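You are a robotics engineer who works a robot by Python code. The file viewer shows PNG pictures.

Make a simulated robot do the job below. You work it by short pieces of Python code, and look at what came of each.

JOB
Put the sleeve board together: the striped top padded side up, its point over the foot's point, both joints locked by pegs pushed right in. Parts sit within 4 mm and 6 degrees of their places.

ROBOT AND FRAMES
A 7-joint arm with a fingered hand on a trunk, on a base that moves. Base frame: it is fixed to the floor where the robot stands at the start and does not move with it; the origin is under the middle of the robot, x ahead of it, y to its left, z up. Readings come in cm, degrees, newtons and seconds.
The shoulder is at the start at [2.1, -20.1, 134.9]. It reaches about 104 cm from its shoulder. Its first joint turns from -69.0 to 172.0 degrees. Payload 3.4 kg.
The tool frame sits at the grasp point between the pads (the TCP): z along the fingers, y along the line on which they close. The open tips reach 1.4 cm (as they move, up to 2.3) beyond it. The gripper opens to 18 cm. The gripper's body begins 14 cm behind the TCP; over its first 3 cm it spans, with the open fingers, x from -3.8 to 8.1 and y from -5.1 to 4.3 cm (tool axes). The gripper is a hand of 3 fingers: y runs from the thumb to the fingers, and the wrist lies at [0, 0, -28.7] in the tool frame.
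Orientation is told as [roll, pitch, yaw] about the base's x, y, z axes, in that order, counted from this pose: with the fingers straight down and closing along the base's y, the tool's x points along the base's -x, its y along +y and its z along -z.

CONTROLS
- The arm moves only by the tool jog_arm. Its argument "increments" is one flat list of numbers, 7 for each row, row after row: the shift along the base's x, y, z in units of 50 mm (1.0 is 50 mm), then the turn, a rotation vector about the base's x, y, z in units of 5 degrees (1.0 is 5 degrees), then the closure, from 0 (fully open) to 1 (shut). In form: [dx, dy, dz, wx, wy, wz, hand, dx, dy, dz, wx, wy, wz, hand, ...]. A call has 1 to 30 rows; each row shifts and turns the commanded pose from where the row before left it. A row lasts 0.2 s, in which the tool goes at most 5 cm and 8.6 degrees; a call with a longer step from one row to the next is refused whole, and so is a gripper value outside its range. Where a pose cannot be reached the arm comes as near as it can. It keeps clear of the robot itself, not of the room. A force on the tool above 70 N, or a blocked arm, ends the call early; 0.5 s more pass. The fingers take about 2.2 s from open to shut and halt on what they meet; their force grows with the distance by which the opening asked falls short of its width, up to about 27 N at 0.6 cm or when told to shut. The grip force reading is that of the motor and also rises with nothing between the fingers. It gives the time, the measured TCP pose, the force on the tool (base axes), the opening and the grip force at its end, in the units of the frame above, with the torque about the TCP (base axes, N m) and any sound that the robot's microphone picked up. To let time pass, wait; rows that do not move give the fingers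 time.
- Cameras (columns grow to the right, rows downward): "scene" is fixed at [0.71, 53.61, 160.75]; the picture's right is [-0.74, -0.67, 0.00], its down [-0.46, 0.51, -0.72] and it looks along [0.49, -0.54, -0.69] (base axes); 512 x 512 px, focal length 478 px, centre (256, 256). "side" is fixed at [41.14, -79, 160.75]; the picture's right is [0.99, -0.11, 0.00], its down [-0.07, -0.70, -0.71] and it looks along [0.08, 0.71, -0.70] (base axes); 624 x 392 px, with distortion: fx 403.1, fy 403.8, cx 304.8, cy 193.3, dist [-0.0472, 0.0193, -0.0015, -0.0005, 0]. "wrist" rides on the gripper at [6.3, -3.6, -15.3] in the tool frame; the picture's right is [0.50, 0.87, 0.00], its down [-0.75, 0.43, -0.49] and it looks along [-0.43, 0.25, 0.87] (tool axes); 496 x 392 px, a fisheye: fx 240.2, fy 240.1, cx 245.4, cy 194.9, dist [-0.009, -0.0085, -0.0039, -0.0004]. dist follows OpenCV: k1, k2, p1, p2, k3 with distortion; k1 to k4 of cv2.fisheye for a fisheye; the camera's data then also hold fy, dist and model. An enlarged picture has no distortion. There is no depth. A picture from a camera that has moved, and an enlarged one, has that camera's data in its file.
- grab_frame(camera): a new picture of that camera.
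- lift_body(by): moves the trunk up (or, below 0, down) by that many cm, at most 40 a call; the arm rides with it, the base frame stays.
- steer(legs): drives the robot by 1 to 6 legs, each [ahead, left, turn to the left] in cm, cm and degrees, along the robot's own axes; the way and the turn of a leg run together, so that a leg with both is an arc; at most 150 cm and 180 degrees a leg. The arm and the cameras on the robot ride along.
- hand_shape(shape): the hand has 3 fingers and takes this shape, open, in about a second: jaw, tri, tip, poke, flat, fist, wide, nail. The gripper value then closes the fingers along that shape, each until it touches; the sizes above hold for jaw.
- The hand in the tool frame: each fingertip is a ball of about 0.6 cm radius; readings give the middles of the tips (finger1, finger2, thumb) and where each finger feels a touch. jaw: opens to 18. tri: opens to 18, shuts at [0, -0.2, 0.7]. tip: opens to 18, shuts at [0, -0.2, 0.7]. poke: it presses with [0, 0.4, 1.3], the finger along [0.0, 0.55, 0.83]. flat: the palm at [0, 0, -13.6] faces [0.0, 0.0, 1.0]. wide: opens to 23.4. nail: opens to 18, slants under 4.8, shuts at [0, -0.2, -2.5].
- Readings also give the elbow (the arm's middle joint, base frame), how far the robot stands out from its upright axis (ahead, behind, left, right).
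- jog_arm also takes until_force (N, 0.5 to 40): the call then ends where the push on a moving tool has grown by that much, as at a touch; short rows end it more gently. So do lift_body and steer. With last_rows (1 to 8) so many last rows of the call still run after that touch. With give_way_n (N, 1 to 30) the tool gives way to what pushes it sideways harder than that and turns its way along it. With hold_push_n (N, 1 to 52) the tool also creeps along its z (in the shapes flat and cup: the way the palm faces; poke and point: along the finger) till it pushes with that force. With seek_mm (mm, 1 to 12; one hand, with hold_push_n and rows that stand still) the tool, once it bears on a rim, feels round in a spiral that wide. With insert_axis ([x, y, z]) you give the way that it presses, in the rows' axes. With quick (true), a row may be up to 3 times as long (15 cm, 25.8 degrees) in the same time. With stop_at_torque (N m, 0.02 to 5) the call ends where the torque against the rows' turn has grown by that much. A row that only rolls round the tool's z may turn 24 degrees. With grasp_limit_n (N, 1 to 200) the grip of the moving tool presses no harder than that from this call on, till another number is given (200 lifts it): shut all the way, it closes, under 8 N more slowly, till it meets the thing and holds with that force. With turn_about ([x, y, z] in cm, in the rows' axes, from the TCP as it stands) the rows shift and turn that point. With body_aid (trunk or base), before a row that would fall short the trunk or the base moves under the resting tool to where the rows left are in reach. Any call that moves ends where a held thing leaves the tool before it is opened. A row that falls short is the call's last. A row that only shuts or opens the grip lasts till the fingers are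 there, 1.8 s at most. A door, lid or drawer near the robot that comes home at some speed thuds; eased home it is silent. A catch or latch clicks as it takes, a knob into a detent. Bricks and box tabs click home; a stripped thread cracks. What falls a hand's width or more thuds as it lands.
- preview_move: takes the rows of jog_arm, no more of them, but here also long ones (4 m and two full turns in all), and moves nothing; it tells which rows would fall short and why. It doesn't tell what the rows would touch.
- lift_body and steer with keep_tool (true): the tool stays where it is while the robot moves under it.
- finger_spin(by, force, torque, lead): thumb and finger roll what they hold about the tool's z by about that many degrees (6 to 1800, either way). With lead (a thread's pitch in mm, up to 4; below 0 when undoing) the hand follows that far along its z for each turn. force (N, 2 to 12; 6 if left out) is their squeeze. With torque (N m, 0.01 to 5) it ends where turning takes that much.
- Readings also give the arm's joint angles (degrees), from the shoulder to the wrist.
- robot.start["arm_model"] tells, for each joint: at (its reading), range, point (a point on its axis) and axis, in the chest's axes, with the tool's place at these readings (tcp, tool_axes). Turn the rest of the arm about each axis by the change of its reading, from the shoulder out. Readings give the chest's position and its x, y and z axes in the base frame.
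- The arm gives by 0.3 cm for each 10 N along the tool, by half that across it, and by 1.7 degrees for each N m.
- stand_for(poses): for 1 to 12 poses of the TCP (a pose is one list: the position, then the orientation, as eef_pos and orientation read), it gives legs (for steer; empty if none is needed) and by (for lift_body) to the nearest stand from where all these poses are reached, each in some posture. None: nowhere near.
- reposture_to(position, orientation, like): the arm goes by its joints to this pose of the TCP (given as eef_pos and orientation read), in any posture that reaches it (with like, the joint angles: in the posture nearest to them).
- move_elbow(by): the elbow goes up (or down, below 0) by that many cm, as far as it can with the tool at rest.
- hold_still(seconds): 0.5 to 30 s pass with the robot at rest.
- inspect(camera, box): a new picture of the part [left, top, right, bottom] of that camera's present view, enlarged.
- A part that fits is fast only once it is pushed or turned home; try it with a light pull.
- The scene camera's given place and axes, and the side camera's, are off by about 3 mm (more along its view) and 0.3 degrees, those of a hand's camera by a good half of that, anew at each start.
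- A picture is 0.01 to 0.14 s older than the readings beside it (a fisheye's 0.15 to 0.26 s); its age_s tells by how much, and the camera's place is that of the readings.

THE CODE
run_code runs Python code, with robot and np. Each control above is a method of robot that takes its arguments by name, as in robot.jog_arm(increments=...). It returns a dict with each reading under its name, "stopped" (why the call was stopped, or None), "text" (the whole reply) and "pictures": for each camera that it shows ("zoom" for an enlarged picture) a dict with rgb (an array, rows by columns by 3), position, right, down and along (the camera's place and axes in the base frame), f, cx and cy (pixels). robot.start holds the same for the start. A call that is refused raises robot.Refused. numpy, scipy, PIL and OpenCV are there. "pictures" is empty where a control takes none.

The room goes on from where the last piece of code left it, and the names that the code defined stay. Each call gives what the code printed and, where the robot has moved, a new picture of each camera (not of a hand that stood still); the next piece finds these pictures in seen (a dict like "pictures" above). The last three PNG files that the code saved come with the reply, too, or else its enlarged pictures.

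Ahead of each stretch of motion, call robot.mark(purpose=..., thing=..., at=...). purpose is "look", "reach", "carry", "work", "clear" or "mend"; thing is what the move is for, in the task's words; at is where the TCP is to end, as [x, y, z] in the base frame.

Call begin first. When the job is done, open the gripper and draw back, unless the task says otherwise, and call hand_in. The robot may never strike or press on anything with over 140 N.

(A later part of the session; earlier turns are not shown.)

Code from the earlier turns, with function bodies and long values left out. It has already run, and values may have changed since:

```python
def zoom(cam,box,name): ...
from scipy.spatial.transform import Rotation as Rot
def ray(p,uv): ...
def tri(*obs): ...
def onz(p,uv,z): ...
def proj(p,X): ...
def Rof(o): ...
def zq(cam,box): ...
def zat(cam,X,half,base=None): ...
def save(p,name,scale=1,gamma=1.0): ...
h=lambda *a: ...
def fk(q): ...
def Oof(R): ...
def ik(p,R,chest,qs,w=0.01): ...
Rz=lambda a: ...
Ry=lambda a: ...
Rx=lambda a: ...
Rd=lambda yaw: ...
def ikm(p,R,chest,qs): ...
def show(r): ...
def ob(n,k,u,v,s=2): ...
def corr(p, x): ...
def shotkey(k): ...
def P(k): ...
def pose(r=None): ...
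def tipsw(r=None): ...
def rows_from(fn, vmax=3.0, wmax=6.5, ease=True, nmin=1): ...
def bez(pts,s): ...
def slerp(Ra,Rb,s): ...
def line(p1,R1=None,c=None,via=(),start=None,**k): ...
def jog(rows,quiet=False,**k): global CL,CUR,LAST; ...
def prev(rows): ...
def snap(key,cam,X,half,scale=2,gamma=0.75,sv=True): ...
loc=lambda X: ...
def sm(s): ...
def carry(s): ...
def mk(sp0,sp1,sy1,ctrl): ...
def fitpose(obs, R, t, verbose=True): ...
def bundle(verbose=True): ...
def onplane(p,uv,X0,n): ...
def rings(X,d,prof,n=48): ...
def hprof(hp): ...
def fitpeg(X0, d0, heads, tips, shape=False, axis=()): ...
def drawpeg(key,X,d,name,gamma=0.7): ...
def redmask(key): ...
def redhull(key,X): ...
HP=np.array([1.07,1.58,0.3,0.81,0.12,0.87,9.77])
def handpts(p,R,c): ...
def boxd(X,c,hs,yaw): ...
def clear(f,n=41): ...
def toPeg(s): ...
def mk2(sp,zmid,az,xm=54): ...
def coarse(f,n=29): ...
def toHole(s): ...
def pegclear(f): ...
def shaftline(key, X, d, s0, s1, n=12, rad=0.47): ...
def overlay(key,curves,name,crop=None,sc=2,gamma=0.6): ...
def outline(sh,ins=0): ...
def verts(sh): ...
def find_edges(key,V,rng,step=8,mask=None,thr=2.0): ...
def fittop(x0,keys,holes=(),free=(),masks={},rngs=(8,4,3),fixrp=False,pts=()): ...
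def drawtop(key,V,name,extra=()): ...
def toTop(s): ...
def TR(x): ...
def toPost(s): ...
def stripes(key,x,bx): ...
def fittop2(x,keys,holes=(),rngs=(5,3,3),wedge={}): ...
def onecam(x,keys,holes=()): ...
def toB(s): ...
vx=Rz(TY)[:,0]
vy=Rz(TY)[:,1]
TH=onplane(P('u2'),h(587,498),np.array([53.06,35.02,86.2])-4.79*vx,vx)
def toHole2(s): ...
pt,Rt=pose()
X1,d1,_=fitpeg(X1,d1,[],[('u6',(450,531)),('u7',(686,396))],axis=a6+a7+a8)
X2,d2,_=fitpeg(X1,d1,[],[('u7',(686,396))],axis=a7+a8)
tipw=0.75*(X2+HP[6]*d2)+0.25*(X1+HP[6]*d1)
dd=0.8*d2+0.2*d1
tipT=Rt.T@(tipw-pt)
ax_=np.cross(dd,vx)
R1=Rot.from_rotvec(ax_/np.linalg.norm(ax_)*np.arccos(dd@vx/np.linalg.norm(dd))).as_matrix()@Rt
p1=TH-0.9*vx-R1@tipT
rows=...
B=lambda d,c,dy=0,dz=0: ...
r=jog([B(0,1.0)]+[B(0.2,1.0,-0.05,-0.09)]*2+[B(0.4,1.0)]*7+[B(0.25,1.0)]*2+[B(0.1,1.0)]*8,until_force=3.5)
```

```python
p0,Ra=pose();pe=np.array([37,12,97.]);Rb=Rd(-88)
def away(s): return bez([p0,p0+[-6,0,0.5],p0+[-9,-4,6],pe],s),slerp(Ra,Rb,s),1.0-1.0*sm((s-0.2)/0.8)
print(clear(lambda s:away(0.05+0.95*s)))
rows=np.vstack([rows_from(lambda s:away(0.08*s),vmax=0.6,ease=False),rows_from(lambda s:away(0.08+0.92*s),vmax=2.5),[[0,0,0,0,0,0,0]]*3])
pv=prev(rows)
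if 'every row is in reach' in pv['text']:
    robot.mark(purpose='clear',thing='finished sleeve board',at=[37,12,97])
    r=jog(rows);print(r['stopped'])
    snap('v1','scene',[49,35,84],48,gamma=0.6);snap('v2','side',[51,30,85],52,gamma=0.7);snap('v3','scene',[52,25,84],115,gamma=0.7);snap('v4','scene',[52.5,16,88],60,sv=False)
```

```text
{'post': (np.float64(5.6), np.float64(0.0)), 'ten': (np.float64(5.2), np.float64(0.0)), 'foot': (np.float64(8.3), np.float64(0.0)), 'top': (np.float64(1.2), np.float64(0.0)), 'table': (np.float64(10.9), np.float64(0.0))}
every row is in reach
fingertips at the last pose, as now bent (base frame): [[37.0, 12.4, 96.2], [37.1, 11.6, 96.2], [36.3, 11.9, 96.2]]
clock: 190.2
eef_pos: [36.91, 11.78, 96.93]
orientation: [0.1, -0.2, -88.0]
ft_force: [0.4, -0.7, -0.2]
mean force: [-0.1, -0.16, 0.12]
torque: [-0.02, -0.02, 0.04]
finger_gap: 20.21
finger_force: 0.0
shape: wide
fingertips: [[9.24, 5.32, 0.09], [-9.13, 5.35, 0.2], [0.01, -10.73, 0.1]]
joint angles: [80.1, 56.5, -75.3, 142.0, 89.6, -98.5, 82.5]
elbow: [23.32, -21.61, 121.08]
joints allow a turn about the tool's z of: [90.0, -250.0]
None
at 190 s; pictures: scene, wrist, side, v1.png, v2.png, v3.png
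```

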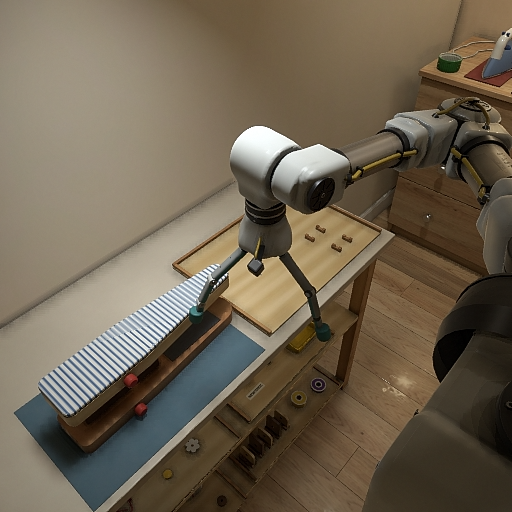

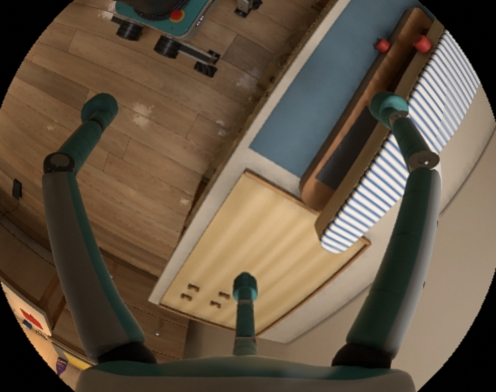

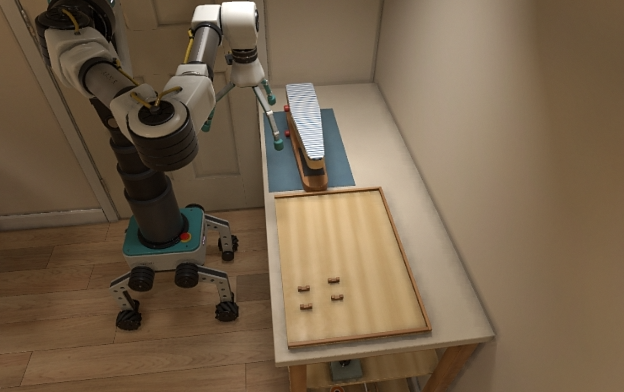

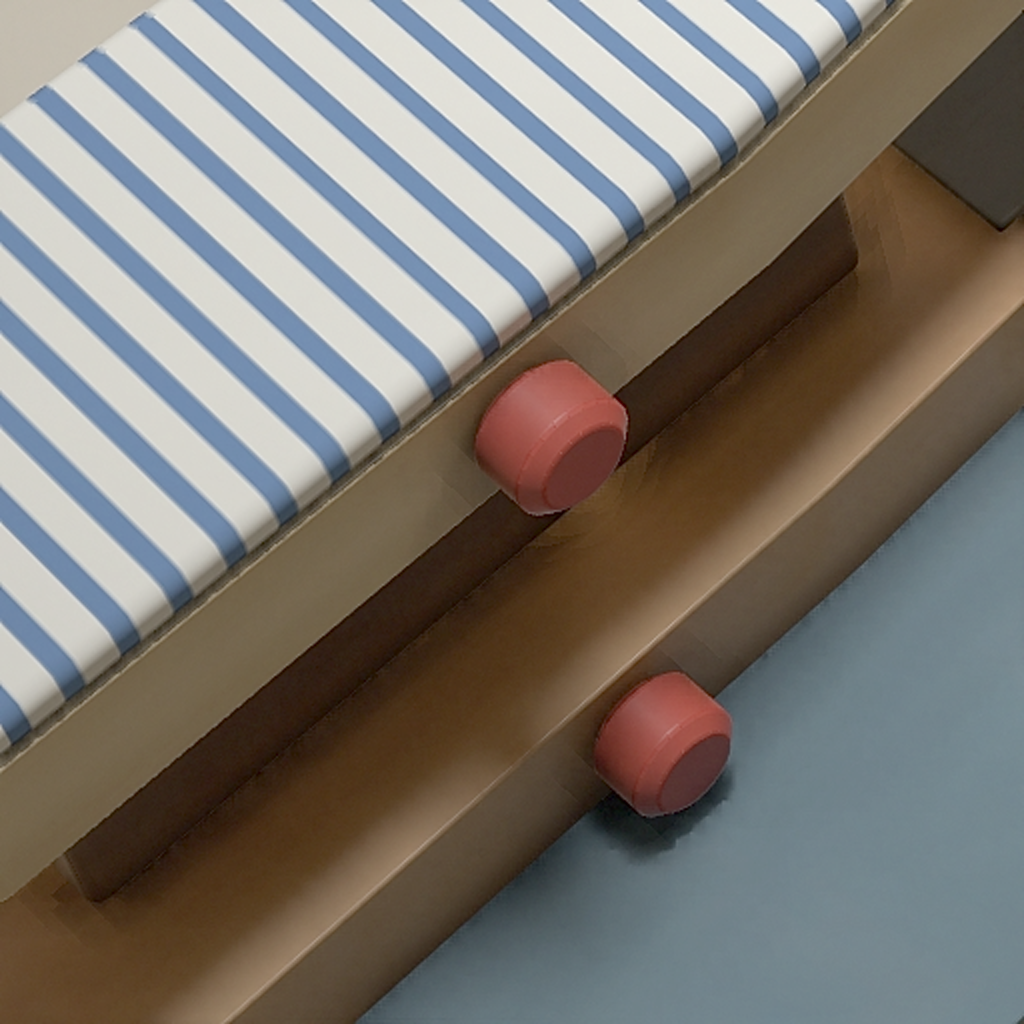

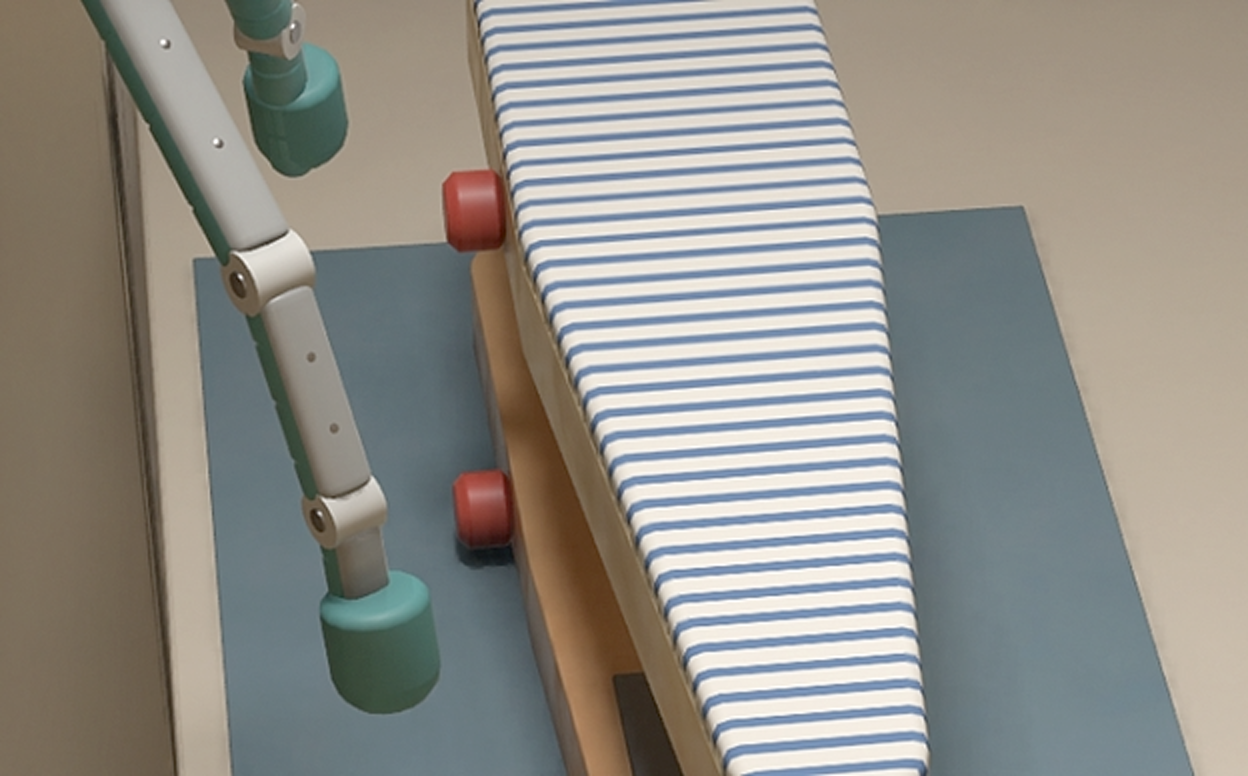

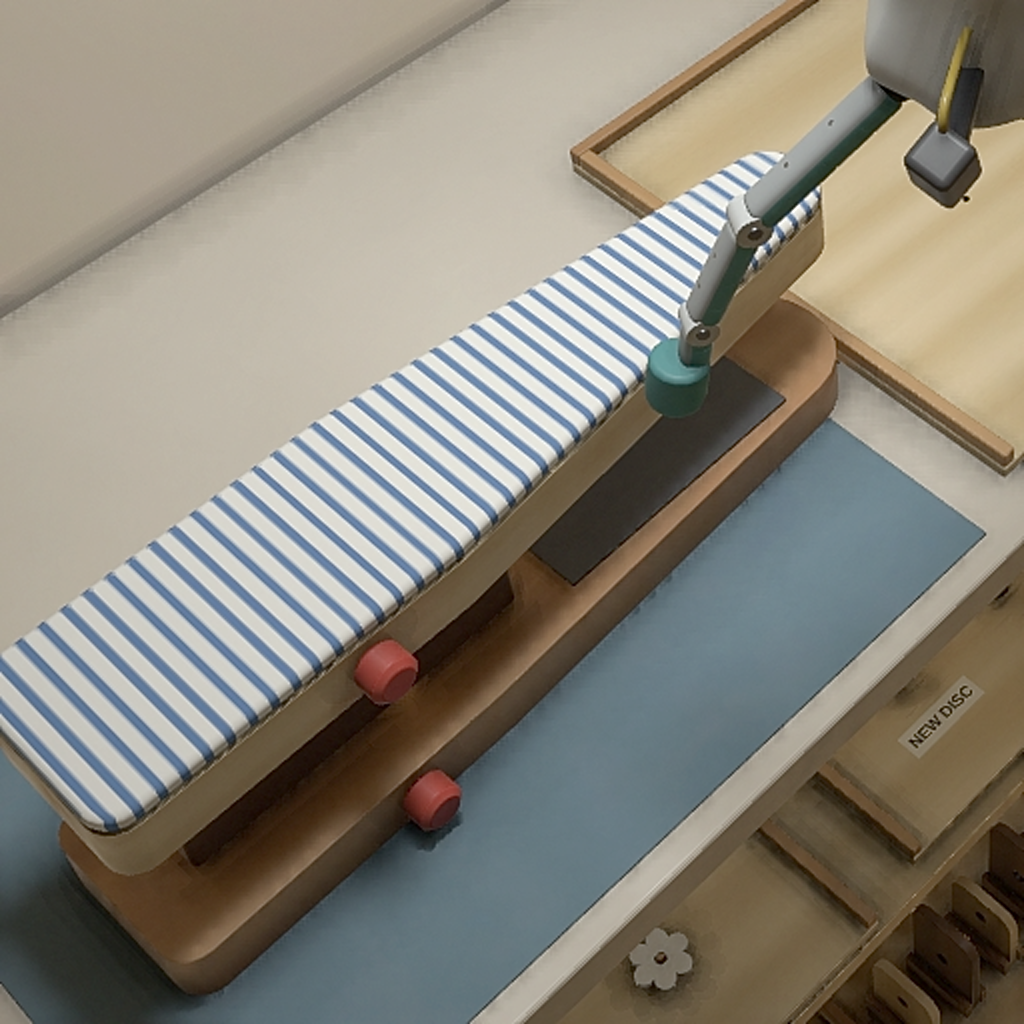

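```python
from PIL import Image
a=robot.grab_frame(camera="scene")["pictures"]["scene"]["rgb"]
b=robot.grab_frame(camera="side")["pictures"]["side"]["rgb"]
Image.fromarray(a).resize((1024,1024),Image.LANCZOS).save("fin_scene.png")
Image.fromarray(b).resize((1248,784),Image.LANCZOS).save("fin_side.png")
print(a.shape,b.shape)
```

```text
(512, 512, 3) (392, 624, 3)
at 190 s; pictures: fin_scene.png, fin_side.png
```

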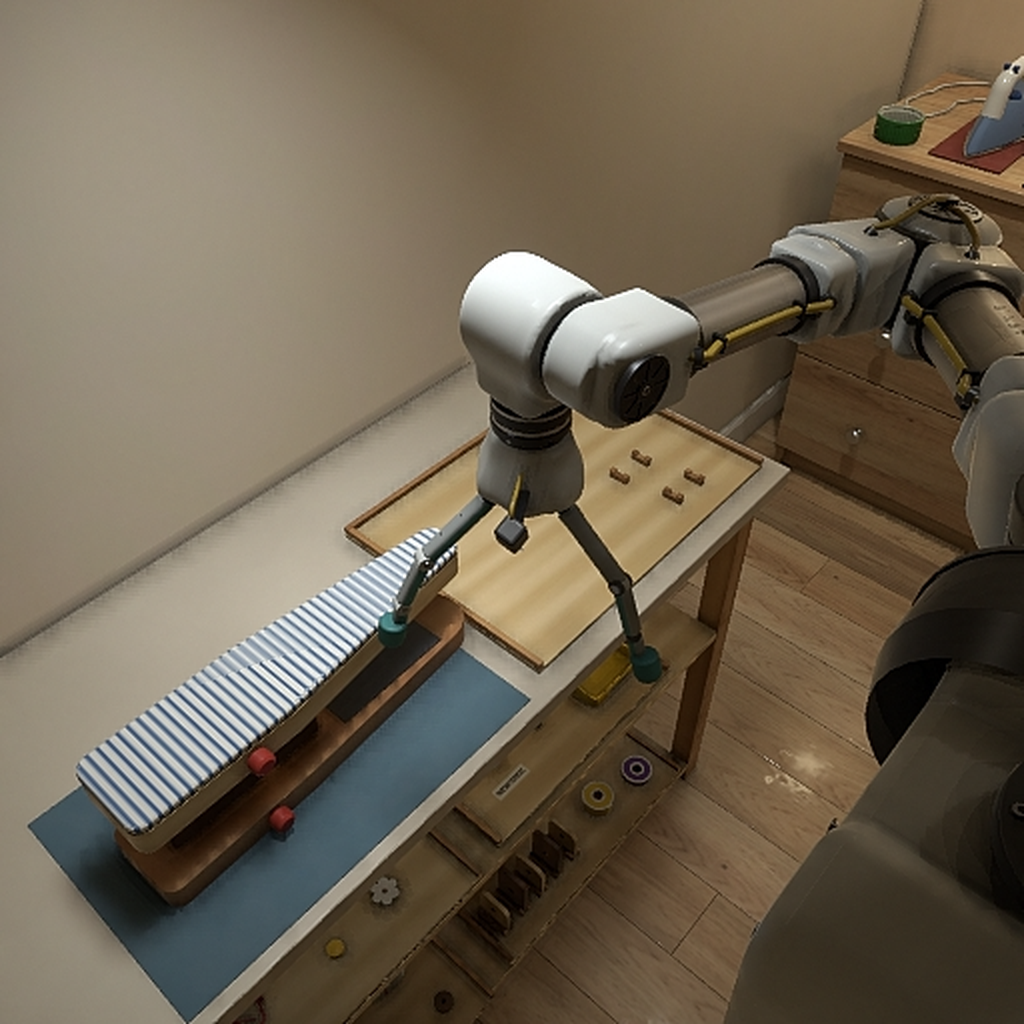

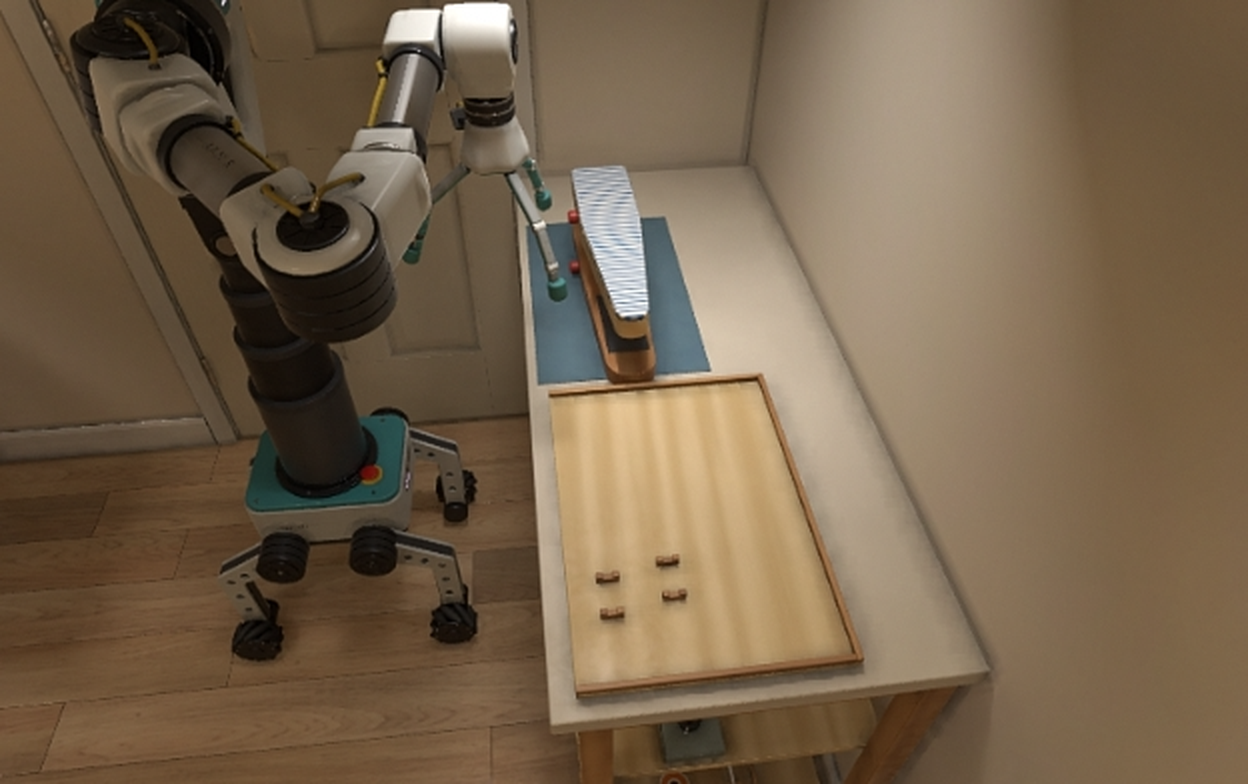

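Request:
hand_in()

```text
Handed in.
```

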